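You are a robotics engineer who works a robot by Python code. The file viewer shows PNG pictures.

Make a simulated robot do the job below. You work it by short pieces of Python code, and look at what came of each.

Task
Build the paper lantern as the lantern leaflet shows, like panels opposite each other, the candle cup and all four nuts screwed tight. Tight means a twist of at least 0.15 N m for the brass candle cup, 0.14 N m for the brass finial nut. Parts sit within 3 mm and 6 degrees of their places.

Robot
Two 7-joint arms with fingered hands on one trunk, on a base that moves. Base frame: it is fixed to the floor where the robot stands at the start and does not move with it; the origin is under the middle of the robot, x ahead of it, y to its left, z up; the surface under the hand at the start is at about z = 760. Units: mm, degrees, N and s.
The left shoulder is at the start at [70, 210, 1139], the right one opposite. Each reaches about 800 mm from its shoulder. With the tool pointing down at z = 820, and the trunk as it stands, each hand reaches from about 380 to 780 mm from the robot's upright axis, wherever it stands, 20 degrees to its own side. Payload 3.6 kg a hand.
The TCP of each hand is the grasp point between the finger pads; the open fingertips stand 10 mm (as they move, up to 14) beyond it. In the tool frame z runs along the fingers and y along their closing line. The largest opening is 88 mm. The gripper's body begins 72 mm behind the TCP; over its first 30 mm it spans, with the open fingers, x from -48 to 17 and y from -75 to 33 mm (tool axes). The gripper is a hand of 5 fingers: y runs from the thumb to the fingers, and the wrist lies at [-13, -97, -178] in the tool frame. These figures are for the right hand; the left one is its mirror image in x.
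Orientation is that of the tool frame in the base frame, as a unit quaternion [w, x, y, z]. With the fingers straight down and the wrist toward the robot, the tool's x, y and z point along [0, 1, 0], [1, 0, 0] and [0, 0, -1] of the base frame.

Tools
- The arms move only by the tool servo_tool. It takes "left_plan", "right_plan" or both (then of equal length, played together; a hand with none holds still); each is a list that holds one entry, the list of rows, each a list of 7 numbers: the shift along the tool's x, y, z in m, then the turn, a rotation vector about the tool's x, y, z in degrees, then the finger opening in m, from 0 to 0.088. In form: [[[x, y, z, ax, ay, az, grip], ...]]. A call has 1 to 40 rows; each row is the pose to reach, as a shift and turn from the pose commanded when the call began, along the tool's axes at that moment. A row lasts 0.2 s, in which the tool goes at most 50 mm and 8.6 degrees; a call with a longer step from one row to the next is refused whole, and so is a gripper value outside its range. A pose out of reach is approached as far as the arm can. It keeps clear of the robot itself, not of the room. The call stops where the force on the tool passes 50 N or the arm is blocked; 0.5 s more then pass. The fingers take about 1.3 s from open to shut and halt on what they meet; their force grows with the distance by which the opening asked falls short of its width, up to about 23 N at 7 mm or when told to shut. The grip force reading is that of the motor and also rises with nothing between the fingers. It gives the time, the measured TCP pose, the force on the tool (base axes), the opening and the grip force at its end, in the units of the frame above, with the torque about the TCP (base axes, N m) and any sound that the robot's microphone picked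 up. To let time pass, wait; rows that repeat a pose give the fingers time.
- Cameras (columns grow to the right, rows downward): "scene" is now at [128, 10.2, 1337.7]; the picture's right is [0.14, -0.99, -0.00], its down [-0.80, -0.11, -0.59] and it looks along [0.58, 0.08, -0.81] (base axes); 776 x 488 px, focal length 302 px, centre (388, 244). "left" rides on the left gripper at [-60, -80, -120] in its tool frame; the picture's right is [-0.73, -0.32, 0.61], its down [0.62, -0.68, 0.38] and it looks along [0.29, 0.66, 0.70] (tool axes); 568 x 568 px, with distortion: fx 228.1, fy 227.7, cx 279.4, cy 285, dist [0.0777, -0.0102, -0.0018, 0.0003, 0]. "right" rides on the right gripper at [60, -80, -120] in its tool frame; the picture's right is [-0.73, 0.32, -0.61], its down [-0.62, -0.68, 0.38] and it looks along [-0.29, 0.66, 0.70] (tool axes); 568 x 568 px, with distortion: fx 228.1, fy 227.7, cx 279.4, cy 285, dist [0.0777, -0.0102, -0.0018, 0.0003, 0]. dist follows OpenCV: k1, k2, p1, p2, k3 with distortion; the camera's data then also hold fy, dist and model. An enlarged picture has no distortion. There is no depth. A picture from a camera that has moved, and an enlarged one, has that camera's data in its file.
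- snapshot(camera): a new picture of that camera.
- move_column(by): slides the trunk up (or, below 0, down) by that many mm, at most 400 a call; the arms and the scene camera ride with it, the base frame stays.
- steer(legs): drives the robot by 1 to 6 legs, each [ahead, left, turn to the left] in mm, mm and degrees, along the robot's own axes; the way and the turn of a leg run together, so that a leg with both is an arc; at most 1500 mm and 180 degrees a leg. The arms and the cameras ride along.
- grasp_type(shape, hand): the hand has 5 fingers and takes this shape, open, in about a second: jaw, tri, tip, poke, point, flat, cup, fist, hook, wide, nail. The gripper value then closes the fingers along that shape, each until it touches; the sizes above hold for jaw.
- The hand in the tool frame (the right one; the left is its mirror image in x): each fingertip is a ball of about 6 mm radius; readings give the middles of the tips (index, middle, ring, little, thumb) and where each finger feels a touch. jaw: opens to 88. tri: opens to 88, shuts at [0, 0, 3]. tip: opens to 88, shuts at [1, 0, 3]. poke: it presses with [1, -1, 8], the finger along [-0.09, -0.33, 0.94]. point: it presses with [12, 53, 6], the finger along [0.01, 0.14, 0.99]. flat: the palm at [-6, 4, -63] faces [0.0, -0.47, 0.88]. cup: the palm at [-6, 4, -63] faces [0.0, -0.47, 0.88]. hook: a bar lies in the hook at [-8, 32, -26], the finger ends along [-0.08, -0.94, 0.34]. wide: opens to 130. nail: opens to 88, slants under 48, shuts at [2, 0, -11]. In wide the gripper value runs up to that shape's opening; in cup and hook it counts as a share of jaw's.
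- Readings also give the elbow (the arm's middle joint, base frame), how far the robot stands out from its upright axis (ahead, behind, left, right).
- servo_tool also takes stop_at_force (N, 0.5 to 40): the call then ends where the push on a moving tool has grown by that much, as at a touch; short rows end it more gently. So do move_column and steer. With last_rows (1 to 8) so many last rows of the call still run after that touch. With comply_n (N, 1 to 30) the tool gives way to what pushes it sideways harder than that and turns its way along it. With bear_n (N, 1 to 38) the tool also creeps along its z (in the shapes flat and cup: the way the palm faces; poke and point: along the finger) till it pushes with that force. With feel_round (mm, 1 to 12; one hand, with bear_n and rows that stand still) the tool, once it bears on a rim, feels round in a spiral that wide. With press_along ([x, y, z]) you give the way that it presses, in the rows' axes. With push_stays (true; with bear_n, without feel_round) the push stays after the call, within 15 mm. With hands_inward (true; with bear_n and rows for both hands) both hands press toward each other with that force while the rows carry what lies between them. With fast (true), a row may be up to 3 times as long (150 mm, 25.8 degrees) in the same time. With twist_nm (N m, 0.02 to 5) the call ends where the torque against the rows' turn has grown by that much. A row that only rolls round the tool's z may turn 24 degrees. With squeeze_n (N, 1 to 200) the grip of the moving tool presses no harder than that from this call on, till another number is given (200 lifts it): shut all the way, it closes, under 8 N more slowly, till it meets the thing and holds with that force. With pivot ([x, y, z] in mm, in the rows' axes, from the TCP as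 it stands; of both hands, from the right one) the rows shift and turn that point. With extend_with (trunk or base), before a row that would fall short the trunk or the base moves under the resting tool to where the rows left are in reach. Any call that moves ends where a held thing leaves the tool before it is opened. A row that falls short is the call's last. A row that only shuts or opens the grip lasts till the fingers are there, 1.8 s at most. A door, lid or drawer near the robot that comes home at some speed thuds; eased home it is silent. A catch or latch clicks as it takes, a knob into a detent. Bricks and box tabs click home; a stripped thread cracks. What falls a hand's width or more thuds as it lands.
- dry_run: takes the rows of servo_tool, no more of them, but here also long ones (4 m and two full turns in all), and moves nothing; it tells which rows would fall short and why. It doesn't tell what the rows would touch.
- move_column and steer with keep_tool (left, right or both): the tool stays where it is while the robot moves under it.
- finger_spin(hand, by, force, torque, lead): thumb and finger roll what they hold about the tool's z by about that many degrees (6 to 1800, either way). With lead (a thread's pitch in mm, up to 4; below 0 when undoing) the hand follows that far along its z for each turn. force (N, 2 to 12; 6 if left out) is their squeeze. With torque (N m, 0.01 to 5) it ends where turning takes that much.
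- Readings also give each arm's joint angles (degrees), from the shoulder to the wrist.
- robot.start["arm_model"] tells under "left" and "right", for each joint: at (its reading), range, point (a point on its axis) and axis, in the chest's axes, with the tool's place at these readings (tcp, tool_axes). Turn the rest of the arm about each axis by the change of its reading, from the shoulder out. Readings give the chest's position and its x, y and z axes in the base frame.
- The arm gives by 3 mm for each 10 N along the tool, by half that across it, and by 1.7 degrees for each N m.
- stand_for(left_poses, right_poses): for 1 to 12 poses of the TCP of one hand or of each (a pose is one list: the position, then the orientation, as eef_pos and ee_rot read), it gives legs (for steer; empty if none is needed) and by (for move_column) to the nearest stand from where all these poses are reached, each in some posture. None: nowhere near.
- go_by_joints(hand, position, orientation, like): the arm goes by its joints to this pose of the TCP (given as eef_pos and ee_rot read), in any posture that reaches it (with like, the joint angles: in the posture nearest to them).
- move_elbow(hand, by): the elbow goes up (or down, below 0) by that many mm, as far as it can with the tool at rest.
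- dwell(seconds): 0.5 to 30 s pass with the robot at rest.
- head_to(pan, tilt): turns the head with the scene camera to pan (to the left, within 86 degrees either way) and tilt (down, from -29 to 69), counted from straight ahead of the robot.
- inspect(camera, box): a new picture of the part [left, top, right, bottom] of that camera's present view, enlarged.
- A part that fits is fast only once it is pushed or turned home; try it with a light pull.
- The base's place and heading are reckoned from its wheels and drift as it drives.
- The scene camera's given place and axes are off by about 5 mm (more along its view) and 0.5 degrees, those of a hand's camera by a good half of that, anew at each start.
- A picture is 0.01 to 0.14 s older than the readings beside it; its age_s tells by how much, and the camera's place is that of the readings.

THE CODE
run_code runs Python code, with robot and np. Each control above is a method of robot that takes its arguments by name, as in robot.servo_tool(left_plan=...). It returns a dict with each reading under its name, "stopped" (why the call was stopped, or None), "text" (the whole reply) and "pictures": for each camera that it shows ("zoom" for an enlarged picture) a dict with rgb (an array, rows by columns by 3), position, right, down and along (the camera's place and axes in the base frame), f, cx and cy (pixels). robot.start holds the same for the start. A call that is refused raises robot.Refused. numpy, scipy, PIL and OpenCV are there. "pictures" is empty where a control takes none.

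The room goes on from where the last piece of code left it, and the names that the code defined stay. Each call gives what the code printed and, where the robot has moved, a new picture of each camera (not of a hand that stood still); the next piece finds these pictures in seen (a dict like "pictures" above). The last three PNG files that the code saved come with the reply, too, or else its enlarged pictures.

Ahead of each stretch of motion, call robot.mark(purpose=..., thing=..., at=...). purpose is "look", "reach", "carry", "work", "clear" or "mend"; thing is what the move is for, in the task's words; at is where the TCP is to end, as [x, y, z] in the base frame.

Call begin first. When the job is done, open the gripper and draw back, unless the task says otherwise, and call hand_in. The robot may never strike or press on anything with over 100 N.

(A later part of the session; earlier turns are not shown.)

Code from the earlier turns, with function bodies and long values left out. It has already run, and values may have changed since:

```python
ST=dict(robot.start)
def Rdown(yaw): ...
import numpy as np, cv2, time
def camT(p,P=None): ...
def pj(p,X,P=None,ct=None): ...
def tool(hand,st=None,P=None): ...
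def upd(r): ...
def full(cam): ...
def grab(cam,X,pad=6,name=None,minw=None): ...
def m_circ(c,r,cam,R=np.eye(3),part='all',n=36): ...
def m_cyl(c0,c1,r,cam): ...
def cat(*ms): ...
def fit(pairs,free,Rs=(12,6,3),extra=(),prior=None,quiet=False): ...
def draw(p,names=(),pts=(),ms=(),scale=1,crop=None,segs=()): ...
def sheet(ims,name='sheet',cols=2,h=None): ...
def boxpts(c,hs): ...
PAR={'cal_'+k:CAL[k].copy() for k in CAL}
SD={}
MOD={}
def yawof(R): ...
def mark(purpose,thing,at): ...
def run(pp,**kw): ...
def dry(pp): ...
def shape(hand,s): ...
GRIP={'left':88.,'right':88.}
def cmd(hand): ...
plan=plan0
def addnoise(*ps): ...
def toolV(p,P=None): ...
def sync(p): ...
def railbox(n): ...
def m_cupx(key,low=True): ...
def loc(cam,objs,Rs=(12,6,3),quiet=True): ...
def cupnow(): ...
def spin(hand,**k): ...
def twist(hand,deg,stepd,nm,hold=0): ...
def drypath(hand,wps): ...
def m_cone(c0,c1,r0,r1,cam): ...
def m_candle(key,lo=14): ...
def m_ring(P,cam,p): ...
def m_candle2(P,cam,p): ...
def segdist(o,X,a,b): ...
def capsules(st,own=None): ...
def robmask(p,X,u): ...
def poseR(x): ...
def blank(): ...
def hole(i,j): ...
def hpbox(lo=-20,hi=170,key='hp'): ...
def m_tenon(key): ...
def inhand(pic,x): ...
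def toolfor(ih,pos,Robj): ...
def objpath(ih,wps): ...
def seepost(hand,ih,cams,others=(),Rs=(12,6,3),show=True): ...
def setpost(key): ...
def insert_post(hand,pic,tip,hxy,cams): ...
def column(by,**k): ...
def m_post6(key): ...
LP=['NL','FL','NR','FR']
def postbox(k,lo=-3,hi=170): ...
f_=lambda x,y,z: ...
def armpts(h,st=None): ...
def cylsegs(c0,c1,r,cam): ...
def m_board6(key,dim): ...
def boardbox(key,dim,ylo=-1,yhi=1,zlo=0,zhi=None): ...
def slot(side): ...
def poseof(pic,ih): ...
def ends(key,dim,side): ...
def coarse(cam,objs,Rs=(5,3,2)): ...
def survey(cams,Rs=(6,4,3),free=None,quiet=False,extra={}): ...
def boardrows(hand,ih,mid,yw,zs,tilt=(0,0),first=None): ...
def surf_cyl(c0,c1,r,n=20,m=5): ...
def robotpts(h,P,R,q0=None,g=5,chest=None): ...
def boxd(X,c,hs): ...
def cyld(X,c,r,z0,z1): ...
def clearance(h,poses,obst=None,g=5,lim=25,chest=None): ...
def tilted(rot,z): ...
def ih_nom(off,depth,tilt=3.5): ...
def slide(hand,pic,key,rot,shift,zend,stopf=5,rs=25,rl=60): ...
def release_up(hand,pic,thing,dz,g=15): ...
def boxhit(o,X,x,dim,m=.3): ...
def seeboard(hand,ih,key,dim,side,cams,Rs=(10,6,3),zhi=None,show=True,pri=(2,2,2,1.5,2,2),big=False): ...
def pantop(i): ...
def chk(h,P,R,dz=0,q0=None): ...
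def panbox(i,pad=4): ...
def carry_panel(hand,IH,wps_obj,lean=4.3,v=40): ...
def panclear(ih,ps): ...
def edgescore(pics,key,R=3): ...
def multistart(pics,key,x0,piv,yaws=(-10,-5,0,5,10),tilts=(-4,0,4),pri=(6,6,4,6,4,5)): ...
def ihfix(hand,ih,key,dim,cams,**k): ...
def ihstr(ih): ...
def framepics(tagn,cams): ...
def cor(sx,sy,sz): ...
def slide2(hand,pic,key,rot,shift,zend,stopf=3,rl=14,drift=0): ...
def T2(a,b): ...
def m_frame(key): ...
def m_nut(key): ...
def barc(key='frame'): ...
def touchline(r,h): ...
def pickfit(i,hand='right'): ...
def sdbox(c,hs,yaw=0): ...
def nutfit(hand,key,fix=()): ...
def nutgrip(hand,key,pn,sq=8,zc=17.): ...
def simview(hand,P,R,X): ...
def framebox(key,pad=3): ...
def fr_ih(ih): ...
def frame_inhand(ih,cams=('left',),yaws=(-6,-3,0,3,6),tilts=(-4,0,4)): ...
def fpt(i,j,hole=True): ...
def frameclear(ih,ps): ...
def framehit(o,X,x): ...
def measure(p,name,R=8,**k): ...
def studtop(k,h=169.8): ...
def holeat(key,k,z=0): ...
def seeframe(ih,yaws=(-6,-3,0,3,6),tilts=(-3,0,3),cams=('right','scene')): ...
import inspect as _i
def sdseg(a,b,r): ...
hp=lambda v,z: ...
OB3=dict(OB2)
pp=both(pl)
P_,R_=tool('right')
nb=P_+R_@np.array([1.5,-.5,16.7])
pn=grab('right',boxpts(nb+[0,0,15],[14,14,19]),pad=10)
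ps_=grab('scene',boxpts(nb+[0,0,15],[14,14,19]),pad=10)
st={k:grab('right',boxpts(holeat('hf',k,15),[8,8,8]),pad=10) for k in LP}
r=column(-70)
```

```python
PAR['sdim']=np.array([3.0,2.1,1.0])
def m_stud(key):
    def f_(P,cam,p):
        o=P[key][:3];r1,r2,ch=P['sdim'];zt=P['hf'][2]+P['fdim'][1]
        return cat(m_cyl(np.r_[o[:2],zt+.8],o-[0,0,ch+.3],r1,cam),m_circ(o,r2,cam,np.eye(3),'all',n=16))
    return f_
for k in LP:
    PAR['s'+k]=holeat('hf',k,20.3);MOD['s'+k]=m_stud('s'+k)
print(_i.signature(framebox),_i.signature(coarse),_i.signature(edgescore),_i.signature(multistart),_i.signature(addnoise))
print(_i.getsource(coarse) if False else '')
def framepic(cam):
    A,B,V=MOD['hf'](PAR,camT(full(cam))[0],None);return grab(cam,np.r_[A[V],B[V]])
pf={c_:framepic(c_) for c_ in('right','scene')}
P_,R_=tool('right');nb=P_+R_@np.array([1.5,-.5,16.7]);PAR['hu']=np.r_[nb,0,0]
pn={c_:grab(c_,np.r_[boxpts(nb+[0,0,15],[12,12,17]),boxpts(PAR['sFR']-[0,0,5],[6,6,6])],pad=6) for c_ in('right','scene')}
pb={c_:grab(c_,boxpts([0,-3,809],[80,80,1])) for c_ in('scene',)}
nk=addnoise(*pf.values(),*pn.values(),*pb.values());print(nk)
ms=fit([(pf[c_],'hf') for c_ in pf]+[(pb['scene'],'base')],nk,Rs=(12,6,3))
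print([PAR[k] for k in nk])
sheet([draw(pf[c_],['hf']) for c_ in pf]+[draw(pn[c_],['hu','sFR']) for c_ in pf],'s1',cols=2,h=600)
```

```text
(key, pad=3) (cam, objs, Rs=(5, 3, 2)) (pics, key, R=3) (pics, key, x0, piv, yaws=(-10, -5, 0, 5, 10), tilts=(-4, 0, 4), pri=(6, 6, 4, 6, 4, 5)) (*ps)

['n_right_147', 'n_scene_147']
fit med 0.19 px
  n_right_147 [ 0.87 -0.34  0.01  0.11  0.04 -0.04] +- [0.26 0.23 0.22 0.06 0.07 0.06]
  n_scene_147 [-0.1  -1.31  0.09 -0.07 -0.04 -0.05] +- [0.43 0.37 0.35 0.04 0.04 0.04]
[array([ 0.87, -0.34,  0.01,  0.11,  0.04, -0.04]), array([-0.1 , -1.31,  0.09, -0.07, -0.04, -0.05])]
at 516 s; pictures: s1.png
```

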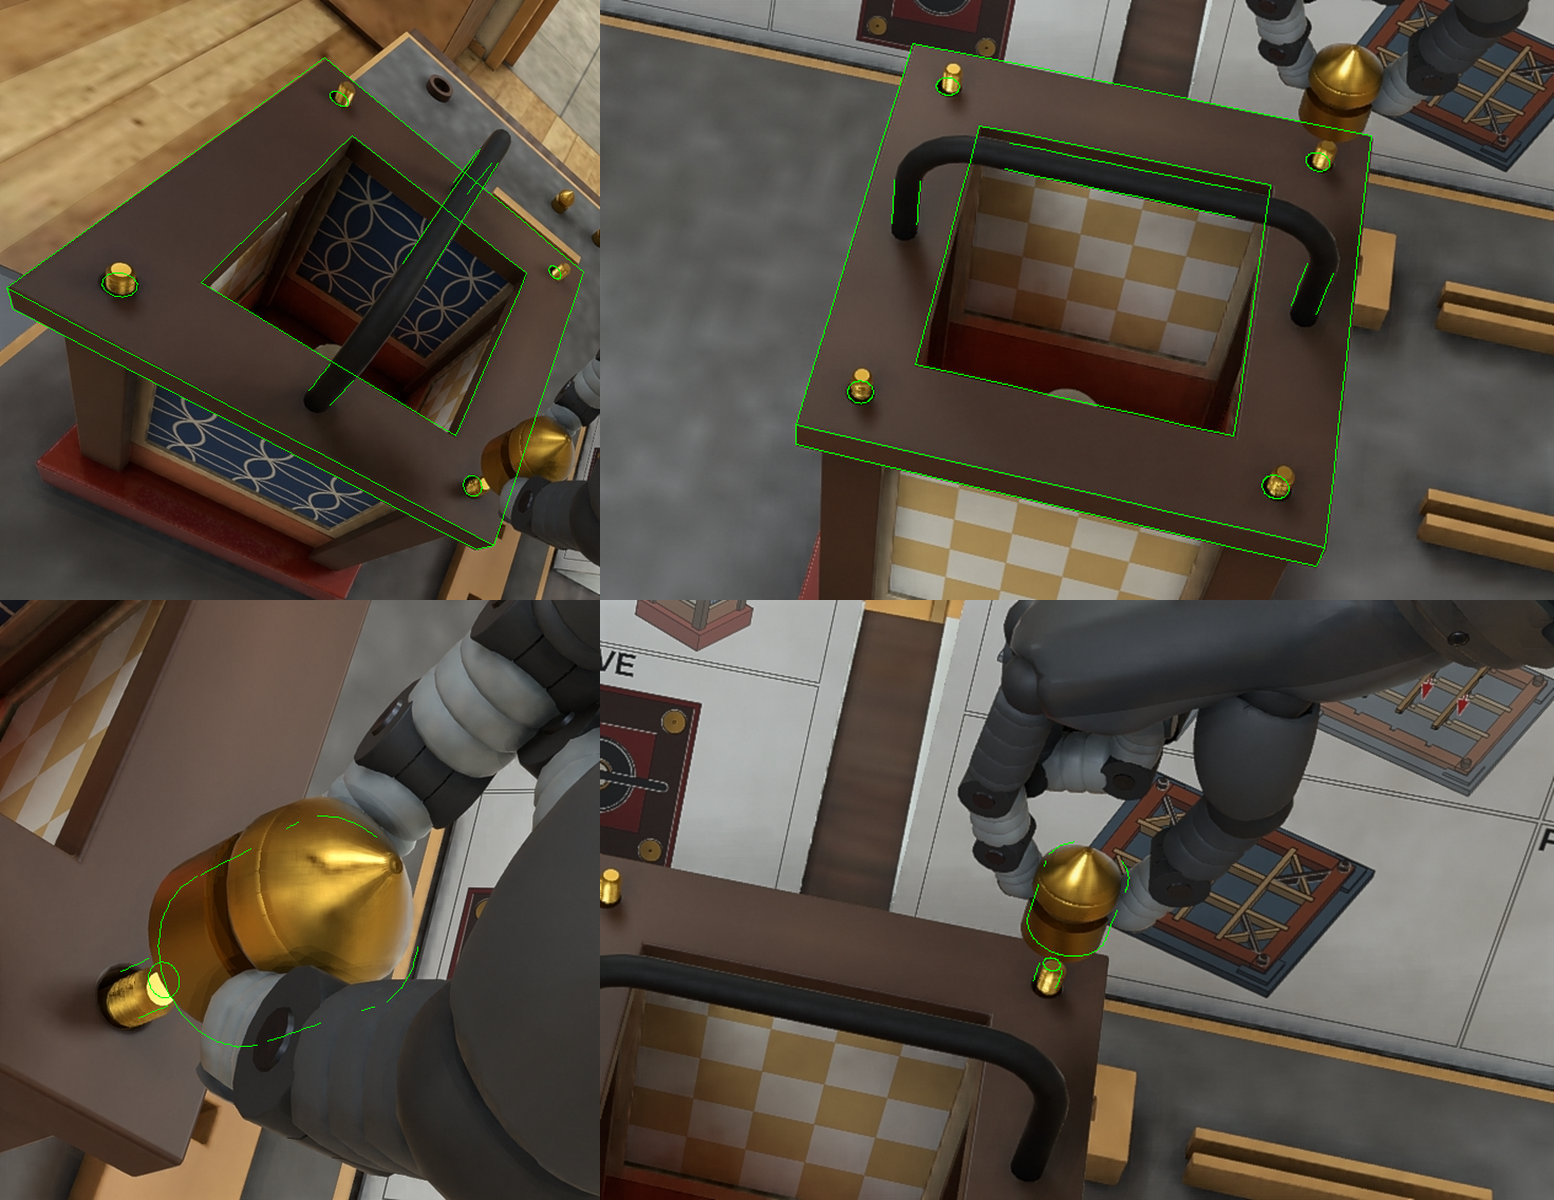

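```python
def studfit(cams,ks=LP,show=False):
    pcs={}
    for c_ in cams:
        F=full(c_);H_,W_=F['rgb'].shape[:2]
        for k in ks:
            uv=pj(F,PAR['s'+k][None])[0]
            if 10<uv[0]<W_-10 and 10<uv[1]<H_-10:pcs[c_,k]=grab(c_,boxpts(PAR['s'+k]-[0,0,4],[6,6,7]),pad=6)
    return pcs
pcs=studfit(('right','scene'))
for (c_,k),p in pcs.items():
    print(c_,k,{a:p[a] for a in p if a not in('rgb',) and np.size(p[a])<2 } if (c_,k)==('right','NL') else '')
```

```text
): [-675.0, 265.0]\nrobot x, y, heading: [-2.0, 0.9, 0.1]\nstands out: [599.0, 267.0, 529.0, 500.0]\nchest position: [2.7, -0.1, 1138.1]\nchest axes: [[1.0, 0.0, -0.0026], [0.0, 1.0, -0.0001], [0.0026, 0.0001, 1.0]]\nhead pan, tilt: [7.8, 53.9]', 'time_s': 511.8, 'left_eef_pos': [484.7, 424.5, 852.2], 'left_ee_rot': [0.0, 0.387, 0.922, 0.0], 'left_wrist_force': [0.7, -0.3, 0.7], 'left_moment': [0.02, 0.0, -0.01], 'left_width': 77.5, 'left_gripper_force': 0.1, 'left_shape': 'tip', 'left_fingertips': [[0.6, 49.5, 2.8], [7.9, -2.7, -39.2], [20.5, -6.4, -46.6], [30.4, -6.1, -52.6], [-0.5, -50.1, 1.2]], 'left_joint angles': [84.4, 36.4, -121.4, 58.8, 64.8, -33.7, 66.3], 'left_elbow': [156.2, 303.6, 1177.1], 'right_eef_pos': [531.1, -39.3, 1011.3], 'right_ee_rot': [0.0, -0.125, 0.992, -0.001], 'right_wrist_force': [0.6, 0.4, -0.7], 'right_moment': [0.01, 0.04, -0.01], 'right_width': 14.8, 'right_gripper_force': 8.0, 'right_shape': 'tip', 'right_fingertips': [[0.7, 13.5, 3.2], [-7.2, -2.8, -49.1], [-21.0, -3.9, -56.0], [-30.8, -4.9, -59.3], [0.6, -12.6, 2.0]], 'right_joint angles': [67.9, 44.2, -65.3, 100.5, 92.5, -68.0, -27.8], 'right_elbow': [474.9, -406.4, 1142.7], 'trunk travel left (down, up)': [-753.0, 187.0], 'robot x, y, heading': [31.4, -176.6, 26.9], 'stands out': [732.0, 267.0, 446.0,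 480.0], 'chest position': [34.6, -174.9, 1219.3], 'chest axes': [[0.8927, 0.4506, -0.0039], [-0.4506, 0.8927, -0.0003], [0.0034, 0.002, 1.0]], 'head pan, tilt': [7.8, 53.9], 'pictures': {'scene': {'position': array([ 128. ,   10.2, 1337.7]), 'right': array([ 0.14, -0.99, -0.  ]), 'down': array([-0.8 , -0.11, -0.59]), 'along': array([ 0.58,  0.08, -0.81]), 'f': 302.0, 'cx': 388.0, 'cy': 244.0, 'age_s': 0.126, 'rgb': array([[[105,  69,  29],
        [112,  78,  37],
        [119,  84,  42],
        ...,
        [120, 129, 142],
        [115, 125, 136],
        [109, 118, 129]],

       [[108,  73,  33],
        [108,  74,  33],
        [115,  80,  38],
        ...,
        [117, 126, 138],
        [112, 120, 131],
        [104, 111, 121]],

       [[115,  80,  39],
        [112,  78,  36],
        [112,  77,  35],
        ...,
        [114, 123, 134],
        [107, 116, 125],
        [100, 108, 117]],

       ...,

       [[ 74,  74,  69],
        [ 67,  68,  66],
        [ 66,  67,  66],
        ...,
        [246, 215, 164],
        [246, 215, 163],
        [246, 214, 163]],

       [[ 70,  70,  67],
        [ 64,  66,  64],
        [ 65,  67,  68],
        ...,
        [245, 214, 163],
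        [246, 214, 163],
        [245, 213, 162]],

       [[ 67,  68,  65],
        [ 66,  68,  67],
        [ 67,  70,  70],
        ...,
        [245, 214, 162],
        [245, 213, 161],
        [243, 210, 159]]], shape=(488, 776, 3), dtype=uint8), 'cam': 'scene', 'sid': 0, 'pid': 0}, 'right': {'position': array([ 454.7, -132.8, 1212.1]), 'right': array([ 0.32, -0.73,  0.61]), 'down': array([-0.68, -0.62, -0.38]), 'along': array([ 0.66, -0.29, -0.7 ]), 'f': 228.1, 'cx': 279.4, 'cy': 285.0, 'fy': 227.7, 'dist': array([ 0.08, -0.01, -0.  ,  0.  ,  0.  ]), 'model': 'radial', 'age_s': 0.117, 'rgb': array([[[108,  72,  64],
        [109,  72,  64],
        [107,  70,  62],
        ...,
        [193, 181, 152],
        [192, 181, 152],
        [191, 181, 150]],

       [[112,  74,  66],
        [113,  74,  66],
        [113,  74,  66],
        ...,
        [194, 181, 152],
        [192, 180, 151],
        [192, 181, 151]],

       [[115,  75,  66],
        [113,  73,  65],
        [114,  74,  66],
        ...,
        [193, 180, 151],
        [192, 180, 150],
        [194, 182, 151]],

       ...,

       [[142, 110,  75],
        [143, 111,  75],
        [144, 112,  75],
        ...,
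        [ 53,  44,  34],
        [ 53,  45,  35],
        [ 52,  44,  35]],

       [[143, 111,  75],
        [143, 111,  74],
        [145, 113,  76],
        ...,
        [ 54,  45,  36],
        [ 54,  45,  35],
        [ 53,  45,  36]],

       [[144, 111,  75],
        [146, 113,  76],
        [146, 114,  77],
        ...,
        [ 55,  46,  36],
        [ 53,  45,  35],
        [ 52,  45,  35]]], shape=(568, 568, 3), dtype=uint8), 'cam': 'right', 'sid': 0, 'pid': 0}, 'left': {'position': array([ 359.3,  121.7, 1167.5]), 'right': array([-0.32, -0.73, -0.61]), 'down': array([-0.68,  0.62, -0.38]), 'along': array([ 0.66,  0.29, -0.7 ]), 'f': 228.1, 'cx': 279.4, 'cy': 285.0, 'fy': 227.7, 'dist': array([ 0.08, -0.01, -0.  ,  0.  ,  0.  ]), 'model': 'radial', 'age_s': 0.103, 'rgb': array([[[227, 176, 104],
        [228, 178, 104],
        [232, 182, 107],
        ...,
        [122, 134, 147],
        [149, 157, 163],
        [164, 169, 170]],

       [[228, 177, 105],
        [229, 178, 105],
        [231, 182, 108],
        ...,
        [111, 124, 138],
        [138, 148, 156],
        [150, 158, 163]],

       [[226, 175, 105],
        [227, 177, 105],
        [229, 181, 107],
        ...,
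        [ 97, 111, 128],
        [115, 127, 140],
        [123, 134, 145]],

       ...,

       [[ 50,  44,  36],
        [ 48,  42,  34],
        [ 50,  43,  35],
        ...,
        [ 87,  84,  77],
        [105,  96,  82],
        [124, 110,  90]],

       [[ 50,  44,  36],
        [ 51,  44,  37],
        [ 52,  44,  37],
        ...,
        [101,  92,  80],
        [125, 110,  87],
        [145, 124,  93]],

       [[ 49,  44,  35],
        [ 49,  43,  35],
        [ 50,  44,  35],
        ...,
        [116, 104,  86],
        [142, 122,  92],
        [155, 130,  92]]], shape=(568, 568, 3), dtype=uint8), 'cam': 'left', 'sid': 0, 'pid': 0}}, 'sid': 2, 'pid': 147, "left joints allow a turn about the tool's z of": [10.0, -50.0], 'left_touch': [[-7.5, 6.0, -16.3], [7.0, 8.2, -11.1], [25.1, 9.0, -27.9], None, [-1.1, 0.0, -18.0]], "right joints allow a turn about the tool's z of": [170.0, -60.0], 'right_touch': [[1.7, 10.3, 2.5], None, None, None, [1.1, -9.3, 2.0]], 'stopped in row 8 (right hand)': "the force on the tool changed by as much as was asked; the commanded pose now lies on the row's line, as far along as the tool got", 'fingers rolled': 899.0, 'strokes': 30, 'left_mean force': [-0.11, -0.13, 0.0], 'right_mean force': [0.01, 0.14, -0.56], 'stopped in row 12 (right hand)': 'the torque grew by the amount asked; the commanded pose is now the measured one', 'stopped in row 9 (left hand)': "the force on the tool changed by as much as was asked; the commanded pose now lies on the row's line, as far along as the tool got", 'stopped in row 5 (left hand)': 'the held thing left the tool; the commanded pose is now the measured one', 'stopped in row 10 (left hand)': "the force on the tool changed by as much as was asked; the commanded pose now lies on the row's line, as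 far along as the tool got", 'stopped in row 10 (right hand)': "the force on the tool changed by as much as was asked; the commanded pose now lies on the row's line, as far along as the tool got", 'stopped in row 20 (right hand)': "the force on the tool changed by as much as was asked; the commanded pose now lies on the row's line, as far along as the tool got", 'stopped in row 21 (right hand)': "the force on the tool changed by as much as was asked; the commanded pose now lies on the row's line, as far along as the tool got", 'stopped in row 21 (left hand)': "the force on the tool changed by as much as was asked; the commanded pose now lies on the row's line, as far along as the tool got", 'stopped in row 16 (left hand)': "the force on the tool changed by as much as was asked; the commanded pose now lies on the row's line, as far along as the tool got", 'stopped in row 17 (left hand)': "the force on the tool changed by as much as was asked; the commanded pose now lies on the row's line, as far along as the tool got", 'stopped in row 3 (right hand)': "the force on the tool changed by as much as was asked; the commanded pose now lies on the row's line, as far along as the tool got"}}
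right FL 
right NR 
right FR 
scene NL 
scene FL 
scene NR 
scene FR
at 520 s; pictures: 3103_zoom.png, 3104_zoom.png, 3105_zoom.png
```

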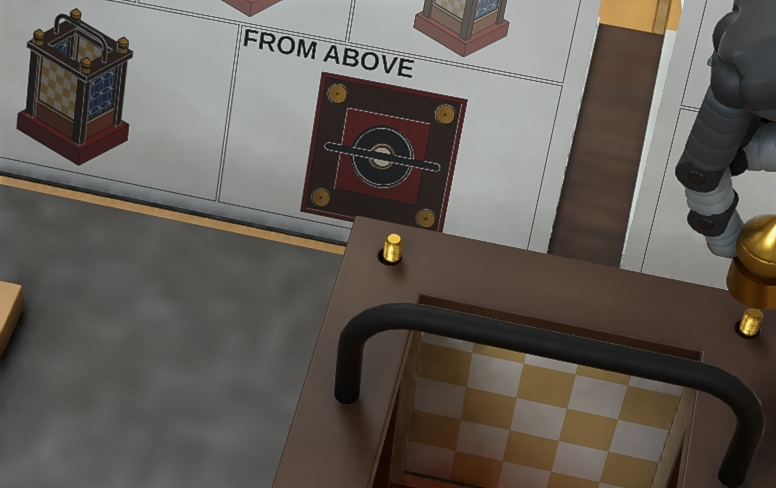

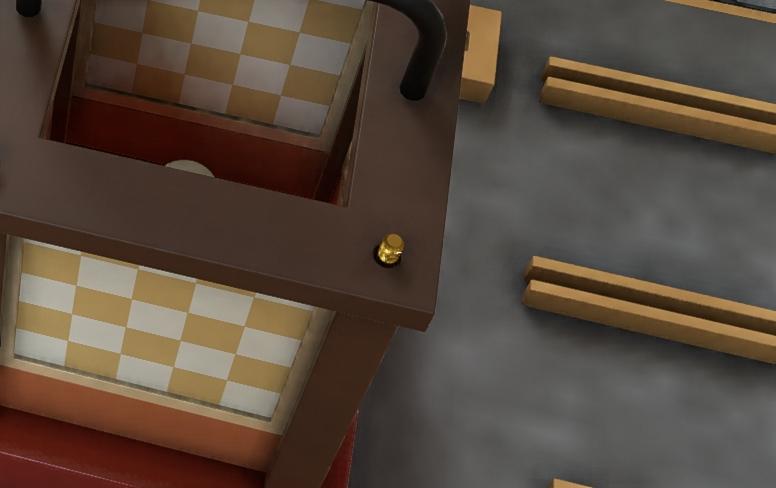

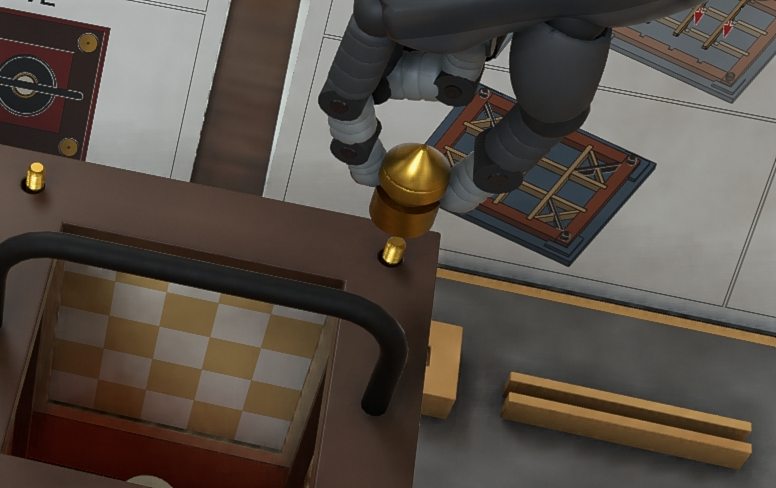

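```python
for k in LP:
    ms=fit([(p,'s'+k) for (c_,kk),p in pcs.items() if kk==k],{'s'+k:[0,1,2]},Rs=(10,5,3),quiet=True,prior={'s'+k:(holeat('hf',k,20.),[1.5,1.5,1.])})
    print(k,PAR['s'+k].round(2),SD['s'+k],(PAR['s'+k]-holeat('hf',k,20.)).round(2))
x0=PAR['hu'].copy()
ms=fit([(pn[c_],'hu') for c_ in pn],{'hu':[0,1,2]},Rs=(20,12,6),quiet=True)
ms=fit([(pn[c_],'hu') for c_ in pn],{'hu':None},Rs=(8,5,3),prior={'hu':(x0,[3,3,3,3,3])})
Pv,Rv=toolV(pn['right']);print('tool',Pv,'nut in tool',Rv.T@(PAR['hu'][:3]-Pv),'nut-stud',PAR['hu'][:3]-PAR['sFR'])
sheet([draw(pn[c_],['hu','sFR']) for c_ in pn]+[draw(pcs['right',k],['s'+k]) for k in LP],'s1',cols=3,h=560)
```

```text
NL [-58.96  55.38 979.31] [0.05 0.1  0.1 ] [ 0.92  0.25 -0.57]
FL [ 57.66  55.63 979.36] [0.09 0.13 0.13] [ 1.12 -0.78 -0.65]
NR [-58.4  -61.65 979.48] [0.05 0.06 0.12] [ 0.21 -0.35  0.03]
FR [ 58.4  -60.47 978.69] [0.11 0.1  0.22] [ 0.58 -0.45 -0.89]
fit med 0.27 px
  hu [ 56.85 -58.95 993.88  -0.28  -0.38] +- [0.07 0.09 0.13 0.55 0.43]
tool [  60.34  -58.2  1009.28] nut in tool [ 3.4  -1.07 15.4 ] nut-stud [-1.55  1.51 15.19]
at 520 s; pictures: none, as the robot has not moved
```

```python
sheet([draw(pn[c_],['hu','sFR']) for c_ in pn]+[draw(pcs['right',k],['s'+k]) for k in LP],'s2',cols=3,h=560)
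import os;print(os.getcwd(),[f for f in os.listdir('.') if f.startswith('s')][:10])
```

```text
/workdir/runs/start0 ['sheet.png', 's2.png', 's1.png', 'sb.png']
at 520 s; pictures: none, as the robot has not moved
```

View /workdir/runs/start0/s2.png

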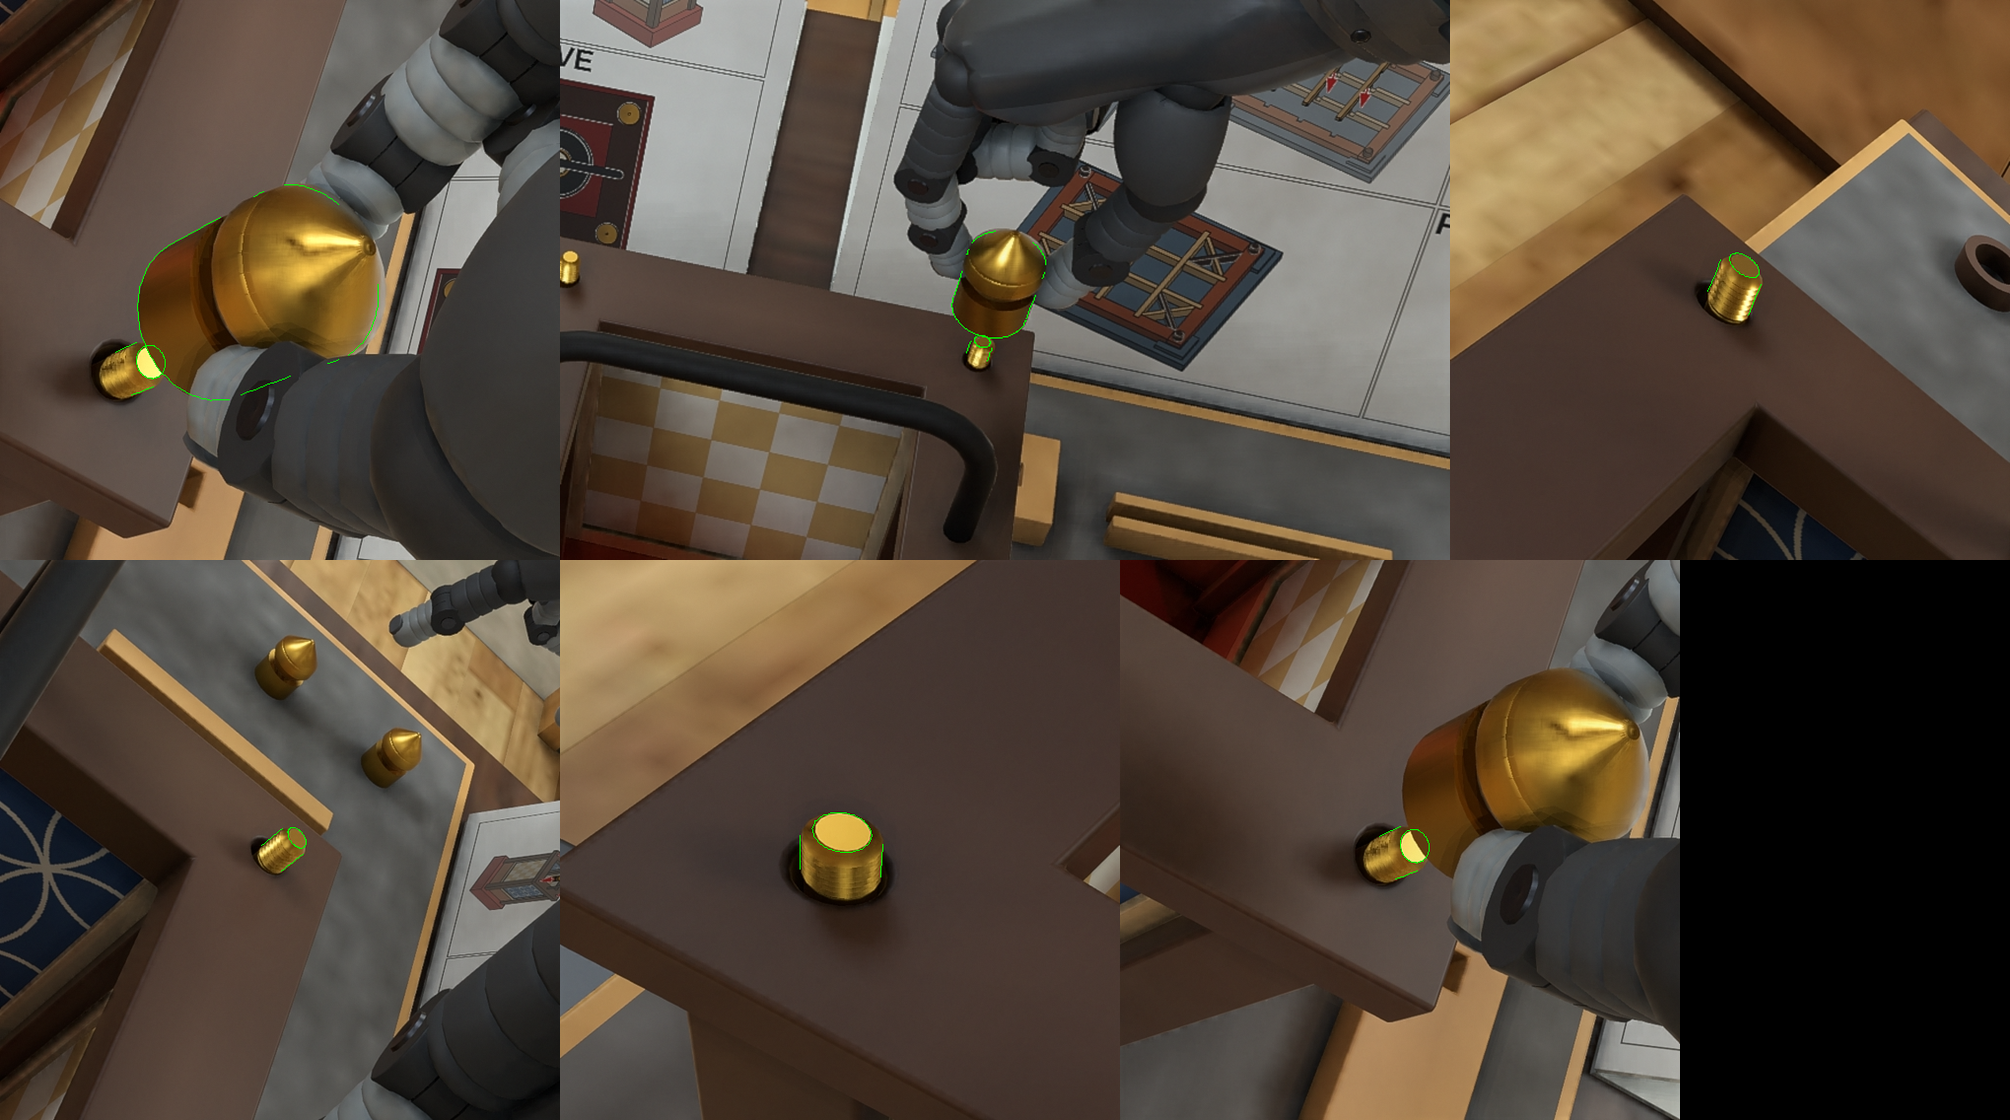

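```python
ZT=979.4
for k in LP:
    PAR['s'+k][2]=ZT
    fit([(p,'s'+k) for (c_,kk),p in pcs.items() if kk==k],{'s'+k:[0,1]},Rs=(6,4,3),quiet=True);print(k,PAR['s'+k].round(2))
def seat(hand,k,pic,key='hu',f=2.5):
    sync(pic);P,R=cmd(hand);d=PAR['s'+k]-PAR[key][:3];G=GRIP[hand];h=-d[2]
    zs=[z for z in (h*.7,h*.4) if z>3]+[2.2,1.2]+list(np.arange(0.2,-7.5,-1.))
    ps=[(P+d+[0,0,z],R,G) for z in zs]
    z0=tool(hand)[0][2];r=run({hand:ps},stop_at_force=f);print('went down',z0-tool(hand)[0][2],'tip at',h);return r
mark('carry','finial nut onto the far right stud',toolV(pn['right'])[0]+PAR['sFR']-PAR['hu'][:3]-[0,0,4])
r=seat('right','FR',pn['right'])
```

```text
NL [-58.95  55.32 979.4 ]
FL [ 57.64  55.59 979.4 ]
NR [-58.42 -61.61 979.4 ]
FR [ 58.1 -60.8 979.4]
visual-cmd [ 0.29  1.81 -2.02] [0.16 0.01 0.06]
t 523.1 stopped: stopped in row 12 (right hand): the force on the tool changed by as much as was asked; the commanded pose now lies on the row's line, as far along as the tool got
  > right_touch: [[0.8, 10.4, 2.8], -, -, -, [0.9, -9.6, 1.6]]
  > right joints allow a turn about the tool's z of: [170.0, -60.0]
  > stopped in row 12 (right hand): the force on the tool changed by as much as was asked; the commanded pose now lies on the row's line, as far along as the tool got
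  right T [ 60.69 -61.5  991.4 ] yaw 84.8 z [-0.0, -0.002, -1.0] F [ 0.57 -0.2   0.4 ] M [ 0.03 -0.03 -0.05] w 14.9 gf 7.9 q [65.7, 44.2, -65.7, 99.7, 91.4, -66.4, -29.5] chest z 1219.3
went down 19.899999999999977 tip at 14.475830639622018
at 523 s; pictures: scene, right
```

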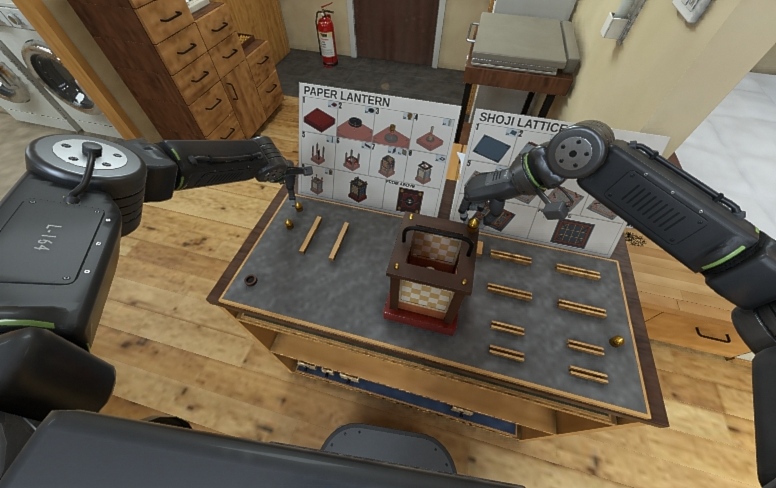

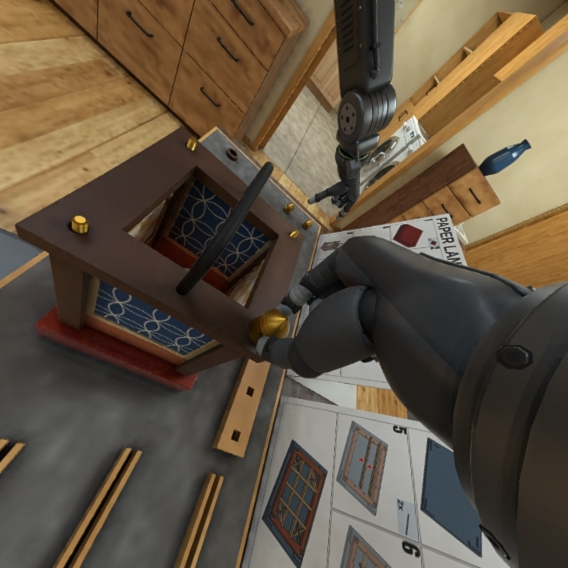

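```python
def seenut(hand,k,cams,x0=None,key='hu',show=True,tilt=2.,name='s1'):
    if x0 is not None:PAR[key]=np.array(x0,float)
    x0=PAR[key].copy();nb=x0[:3]
    pf={c_:framepic(c_) for c_ in cams}
    pn={c_:grab(c_,np.r_[boxpts(nb+[0,0,15],[12,12,17]),boxpts(PAR['s'+k]-[0,0,5],[6,6,6])],pad=6) for c_ in cams}
    pb={c_:grab(c_,boxpts([0,-3,809],[80,80,1])) for c_ in cams if c_=='scene'}
    nk=addnoise(*pf.values(),*pn.values(),*pb.values())
    fr={a:None for a in nk};pr={a:(np.zeros(6),[1.5,1.5,1.5,.15,.15,.15]) for a in nk}
    if pb:fr['hf']=[0,1,3];pr['hf']=(PAR['hf'].copy(),[.6,.6,1,.4,1,1])
    h0={a:holeat('hf',a,20) for a in LP}
    fit([(pf[c_],'hf') for c_ in pf]+[(pb[c_],'base') for c_ in pb],fr,Rs=(14,7,3),prior=pr,quiet=True)
    for a in LP:PAR['s'+a][:2]+=(holeat('hf',a,20)-h0[a])[:2]
    fit([(pn[c_],key) for c_ in pn],{key:[0,1,2]},Rs=(20,12,6),quiet=True,prior={key:(x0,[3,3,3,3,3])})
    ms=fit([(pn[c_],key) for c_ in pn],{key:None},Rs=(8,5,3),prior={key:(x0,[3,3,3,tilt,tilt])},quiet=True)
    Pv,Rv=toolV(pn[hand]);zt=PAR['hf'][2]+PAR['fdim'][1]
    print('hf',PAR['hf'].round(2),'noise',[PAR[a].round(2).tolist() for a in nk])
    print('nut',PAR[key].round(2),'+-',SD[key],'tool',Pv.round(1),'in tool',(Rv.T@(PAR[key][:3]-Pv)).round(1),'nut-stud',(PAR[key][:3]-PAR['s'+k]).round(2),'gap',round(PAR[key][2]-zt,2))
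    if show:sheet([draw(pn[c_],[key,'s'+k]) for c_ in pn]+[draw(pf[c_],['hf']) for c_ in pf],name,cols=2,h=450)
    return pn
pn=seenut('right','FR',('right','scene'),np.r_[PAR['sFR']-[0,0,5],0,0])
```

```text
hf [ -2.04  -2.96 959.73   0.38   0.21  -0.05] noise [[-0.89, 0.87, 1.44, 0.1, 0.03, -0.06], [-0.22, 0.22, 1.28, 0.01, 0.0, -0.06]]
nut [ 57.13 -60.91 975.11  -0.11  -0.68] +- [0.07 0.09 0.14 0.52 0.4 ] tool [ 60.8 -60.4 990.7] in tool [ 3.6 -0.9 15.6] nut-stud [ 0.31  0.73 -4.29] gap 4.05
at 527 s; pictures: s1.png
```

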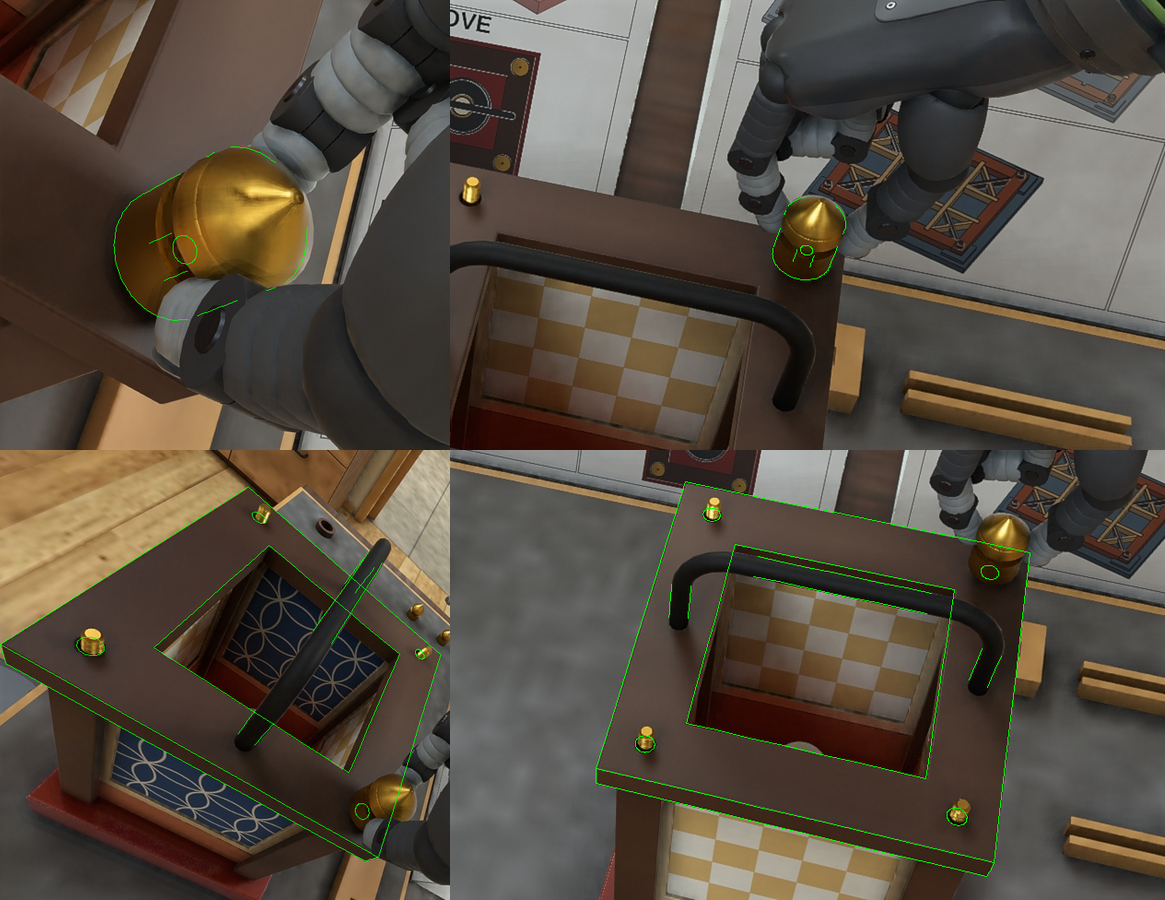

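```python
pl_=nutfit('left','n1')
p2=grab('left',boxpts(PAR['n2'][:3]+[0,0,15],[14,14,19]),pad=10)
x0=PAR['n2'].copy();fit([(p2,'n2')],{'n2':[0,1]},Rs=(24,12,6,4),quiet=True);print(x0,PAR['n2'])
sheet([draw(pl_,['n1']),draw(p2,['n2'])],'s1',cols=2,h=500)
```

```text
nut [169.92 395.57 771.6    0.     0.  ] score [32, 32, 32, 32, 15, 4, 3, 3, 2] tool [170.16 393.52 850.9 ] in tool [ 1.95  0.55 79.3 ]
[106.88 393.46 771.6    0.     0.  ] [104.06 393.41 771.6    0.     0.  ]
at 531 s; pictures: s1.png
```

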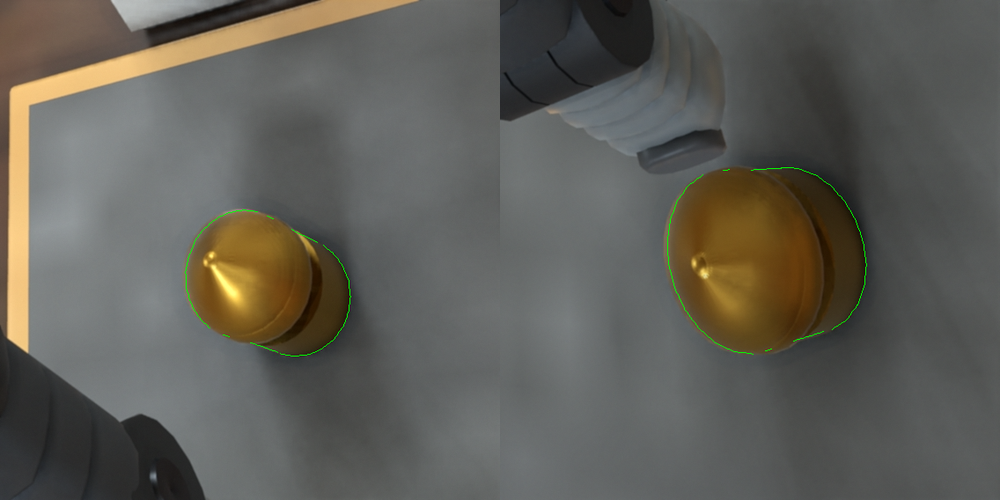

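```python
sync(pl_);P,R=cmd('left');Rg=Rdown(yawof(R));g=PAR['n1'][:3]-Rg@np.array([-.6,-.4,16.5]);h=P[2]-g[2]
psL=[(g+[0,0,h*f],Rg,G) for f,G in zip((.85,.6,.33,.12,.02,0,0),(64,52,42,36,36,36,36))]+[(g,Rg,0)]*3
P,R=cmd('right');P2=P+R@np.array([2.9,0,0])
psR=[(P,R,22),(P,R,22),(P,R,22),(P+(P2-P)*.5,R,22),(P2,R,22)]+[(P2,R,22)]*5
mark('reach','finial nut at the far left',g)
r=run({'left':psL,'right':psR},squeeze_n=8);print(ST['left_fingertips'],ST['right_fingertips'])
```

```text
visual-cmd [-1.2   0.89 -1.3 ] [ 0.03 -0.06 -0.11]
t 534.8 stopped: None
  > left_mean force: [-0.26, 0.17, 0.38]
  > left_touch: [[-0.8, 9.8, 4.1], -, -, -, [0.1, -11.0, 2.6]]
  > right_mean force: [0.03, 0.16, 0.03]
  > left joints allow a turn about the tool's z of: [10.0, -40.0]
  > right joints allow a turn about the tool's z of: [170.0, -70.0]
  left T [171.61 396.04 788.9 ] yaw 24.9 z [0.001, 0.001, -1.0] F [0.38 0.18 0.8 ] M [-0.04 -0.03  0.02] w 15.1 gf 8.3 q [74.2, 30.2, -118.9, 44.4, 67.4, -27.1, 61.8] chest z 1219.3
  right T [ 57.64 -60.53 990.8 ] yaw 84.8 z [-0.001, -0.004, -1.0] F [0.71 0.49 0.1 ] M [0.02 0.02 0.02] w 21.1 gf 0.0 q [65.6, 44.5, -65.8, 100.4, 91.2, -66.3, -29.0] chest z 1219.3
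   read-cmd [ 1.58 -0.24  0.8   0.08 -0.08  0.11]
   read-cmd [-0.16  0.71 -0.6  -0.11  0.02  0.  ]
[[-0.4, 11.8, 3.6], [6.9, -2.8, -46.7], [19.7, -6.3, -52.9], [30.5, -7.3, -56.8], [0.5, -14.4, 1.9]] [[0.2, 16.8, 3.5], [-6.9, -2.7, -39.1], [-21.8, -6.1, -46.6], [-29.8, -6.3, -52.4], [0.0, -17.4, 3.2]]
at 535 s; pictures: scene, right, left
```

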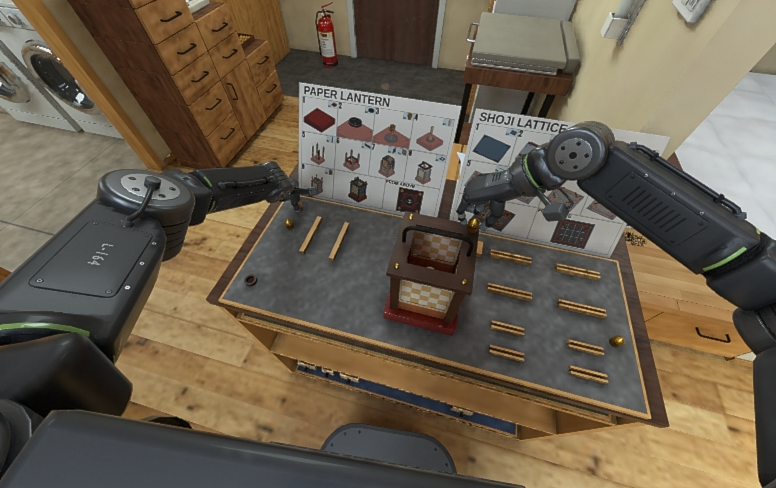

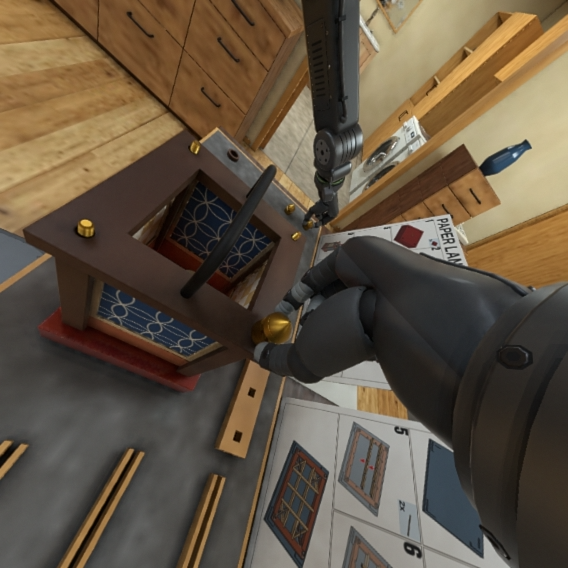

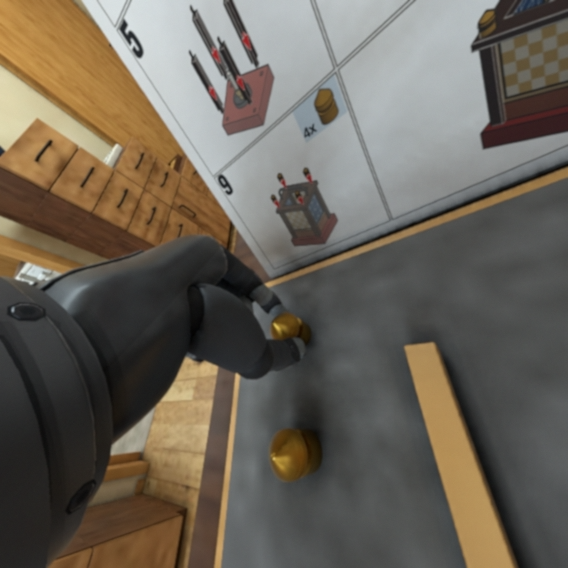

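```python
Rl=Rdown(-85);tl=PAR['sFL']+[0,0,14]-Rl@np.array([0,-1.2,16.5])
P,R=cmd('left')
ps=plan('left',[(P+[0,0,30],25,0),([130,330,900],5,0),([75,160,1020],-60,0),(tl+[0,0,6],-85,0),(tl,-85,0)],v=32,w=7.5)
print(len(ps),[(p[0].round().tolist(),round(yawof(p[1]))) for p in ps])
d_=dry({'left':ps});clearance('left',[(p[0],p[1]) for p in ps],OB3,g=15,lim=45)
```

```text
19 [([170.0, 396.0, 798.0], 25), ([167.0, 390.0, 824.0], 24), ([156.0, 374.0, 846.0], 18), ([145.0, 356.0, 868.0], 13), ([135.0, 338.0, 890.0], 7), ([127.0, 319.0, 907.0], 1), ([120.0, 301.0, 921.0], -6), ([114.0, 282.0, 934.0], -13), ([108.0, 263.0, 947.0], -21), ([102.0, 244.0, 960.0], -28), ([96.0, 226.0, 974.0], -35), ([90.0, 207.0, 987.0], -42), ([84.0, 188.0, 1000.0], -49), ([78.0, 169.0, 1013.0], -56), ([73.0, 145.0, 1019.0], -63), ([67.0, 115.0, 1018.0], -70), ([62.0, 85.0, 1017.0], -78), ([58.0, 60.0, 1014.0], -84), ([57.0, 54.0, 1010.0], -85)]
dry: every row is in reach
left fingertips at the last pose, as now bent (base frame): [[495.0, 55.0, 1007.0], [495.0, 72.0, 1057.0], [505.0, 80.0, 1063.0], [514.0, 85.0, 1067.0], [484.0, 79.0, 1008.0]]
ik [  95.   28. -102.   86.  121.  -52.  -47.] 0.1 {'thumb-table': 19, 'fingers-table': 20, 'thumb-FL': 29, 'fingers-FL': 31, 'fingers-frame': 32, 'thumb-frame': 32, 'fingers-bar': 41, 'fingers-legL': 44, 'fingers-body': 44}
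at 535 s; pictures: scene
```

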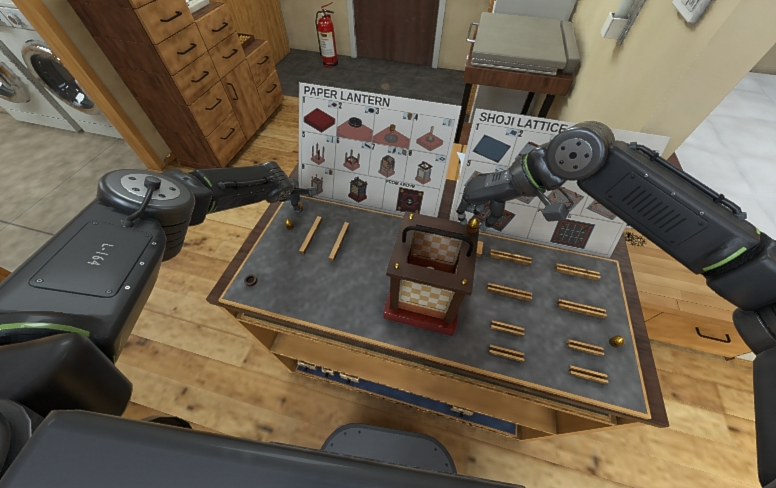

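```python
mark('carry','finial nut to the far left stud',tl)
r=run({'left':ps})
if not r['stopped']:
    MOD['hv']=m_nut('hv');P_,R_=tool('left');PAR['hv']=np.r_[P_+R_@np.array([0,-1.2,16.5]),0,0]
    pnL=seenut('left','FL',('left','scene','right'),key='hv',show=False)
    sheet([draw(pnL[c_],['hv','sFL']) for c_ in pnL],'s1',cols=3,h=420)
```

```text
t 539.1 stopped: None
  > left_touch: [[-1.6, 10.2, 2.3], -, -, -, [-0.1, -10.4, 1.1]]
  > left joints allow a turn about the tool's z of: [40.0, -30.0]
  left T [  55.85   52.89 1010.5 ] yaw -85.2 z [0.001, 0.004, -1.0] F [ 0.16  0.16 -0.5 ] M [ 0.02 -0.02 -0.02] w 14.2 gf 8.2 q [92.6, 29.1, -99.6, 86.9, 118.0, -53.0, -45.2] chest z 1223.0
   read-cmd [-1.12 -0.66  0.6   0.23 -0.03 -0.18]
hf [ -1.77  -3.36 959.73   0.25   0.21  -0.05] noise [[-0.08, -1.05, -1.58, -0.06, 0.04, -0.13], [-0.06, 0.29, 1.07, 0.04, 0.02, -0.02], [-0.87, 0.09, 0.61, 0.05, 0.05, -0.08]]
nut [ 55.63  54.27 994.37   2.84  -0.18] +- [0.06 0.09 0.06 0.34 0.33] tool [  57.    52.6 1011.1] in tool [-1.3 -1.7 16.7] nut-stud [-1.64  0.04 14.97] gap 23.31
at 539 s; pictures: scene, left, s1.png
```

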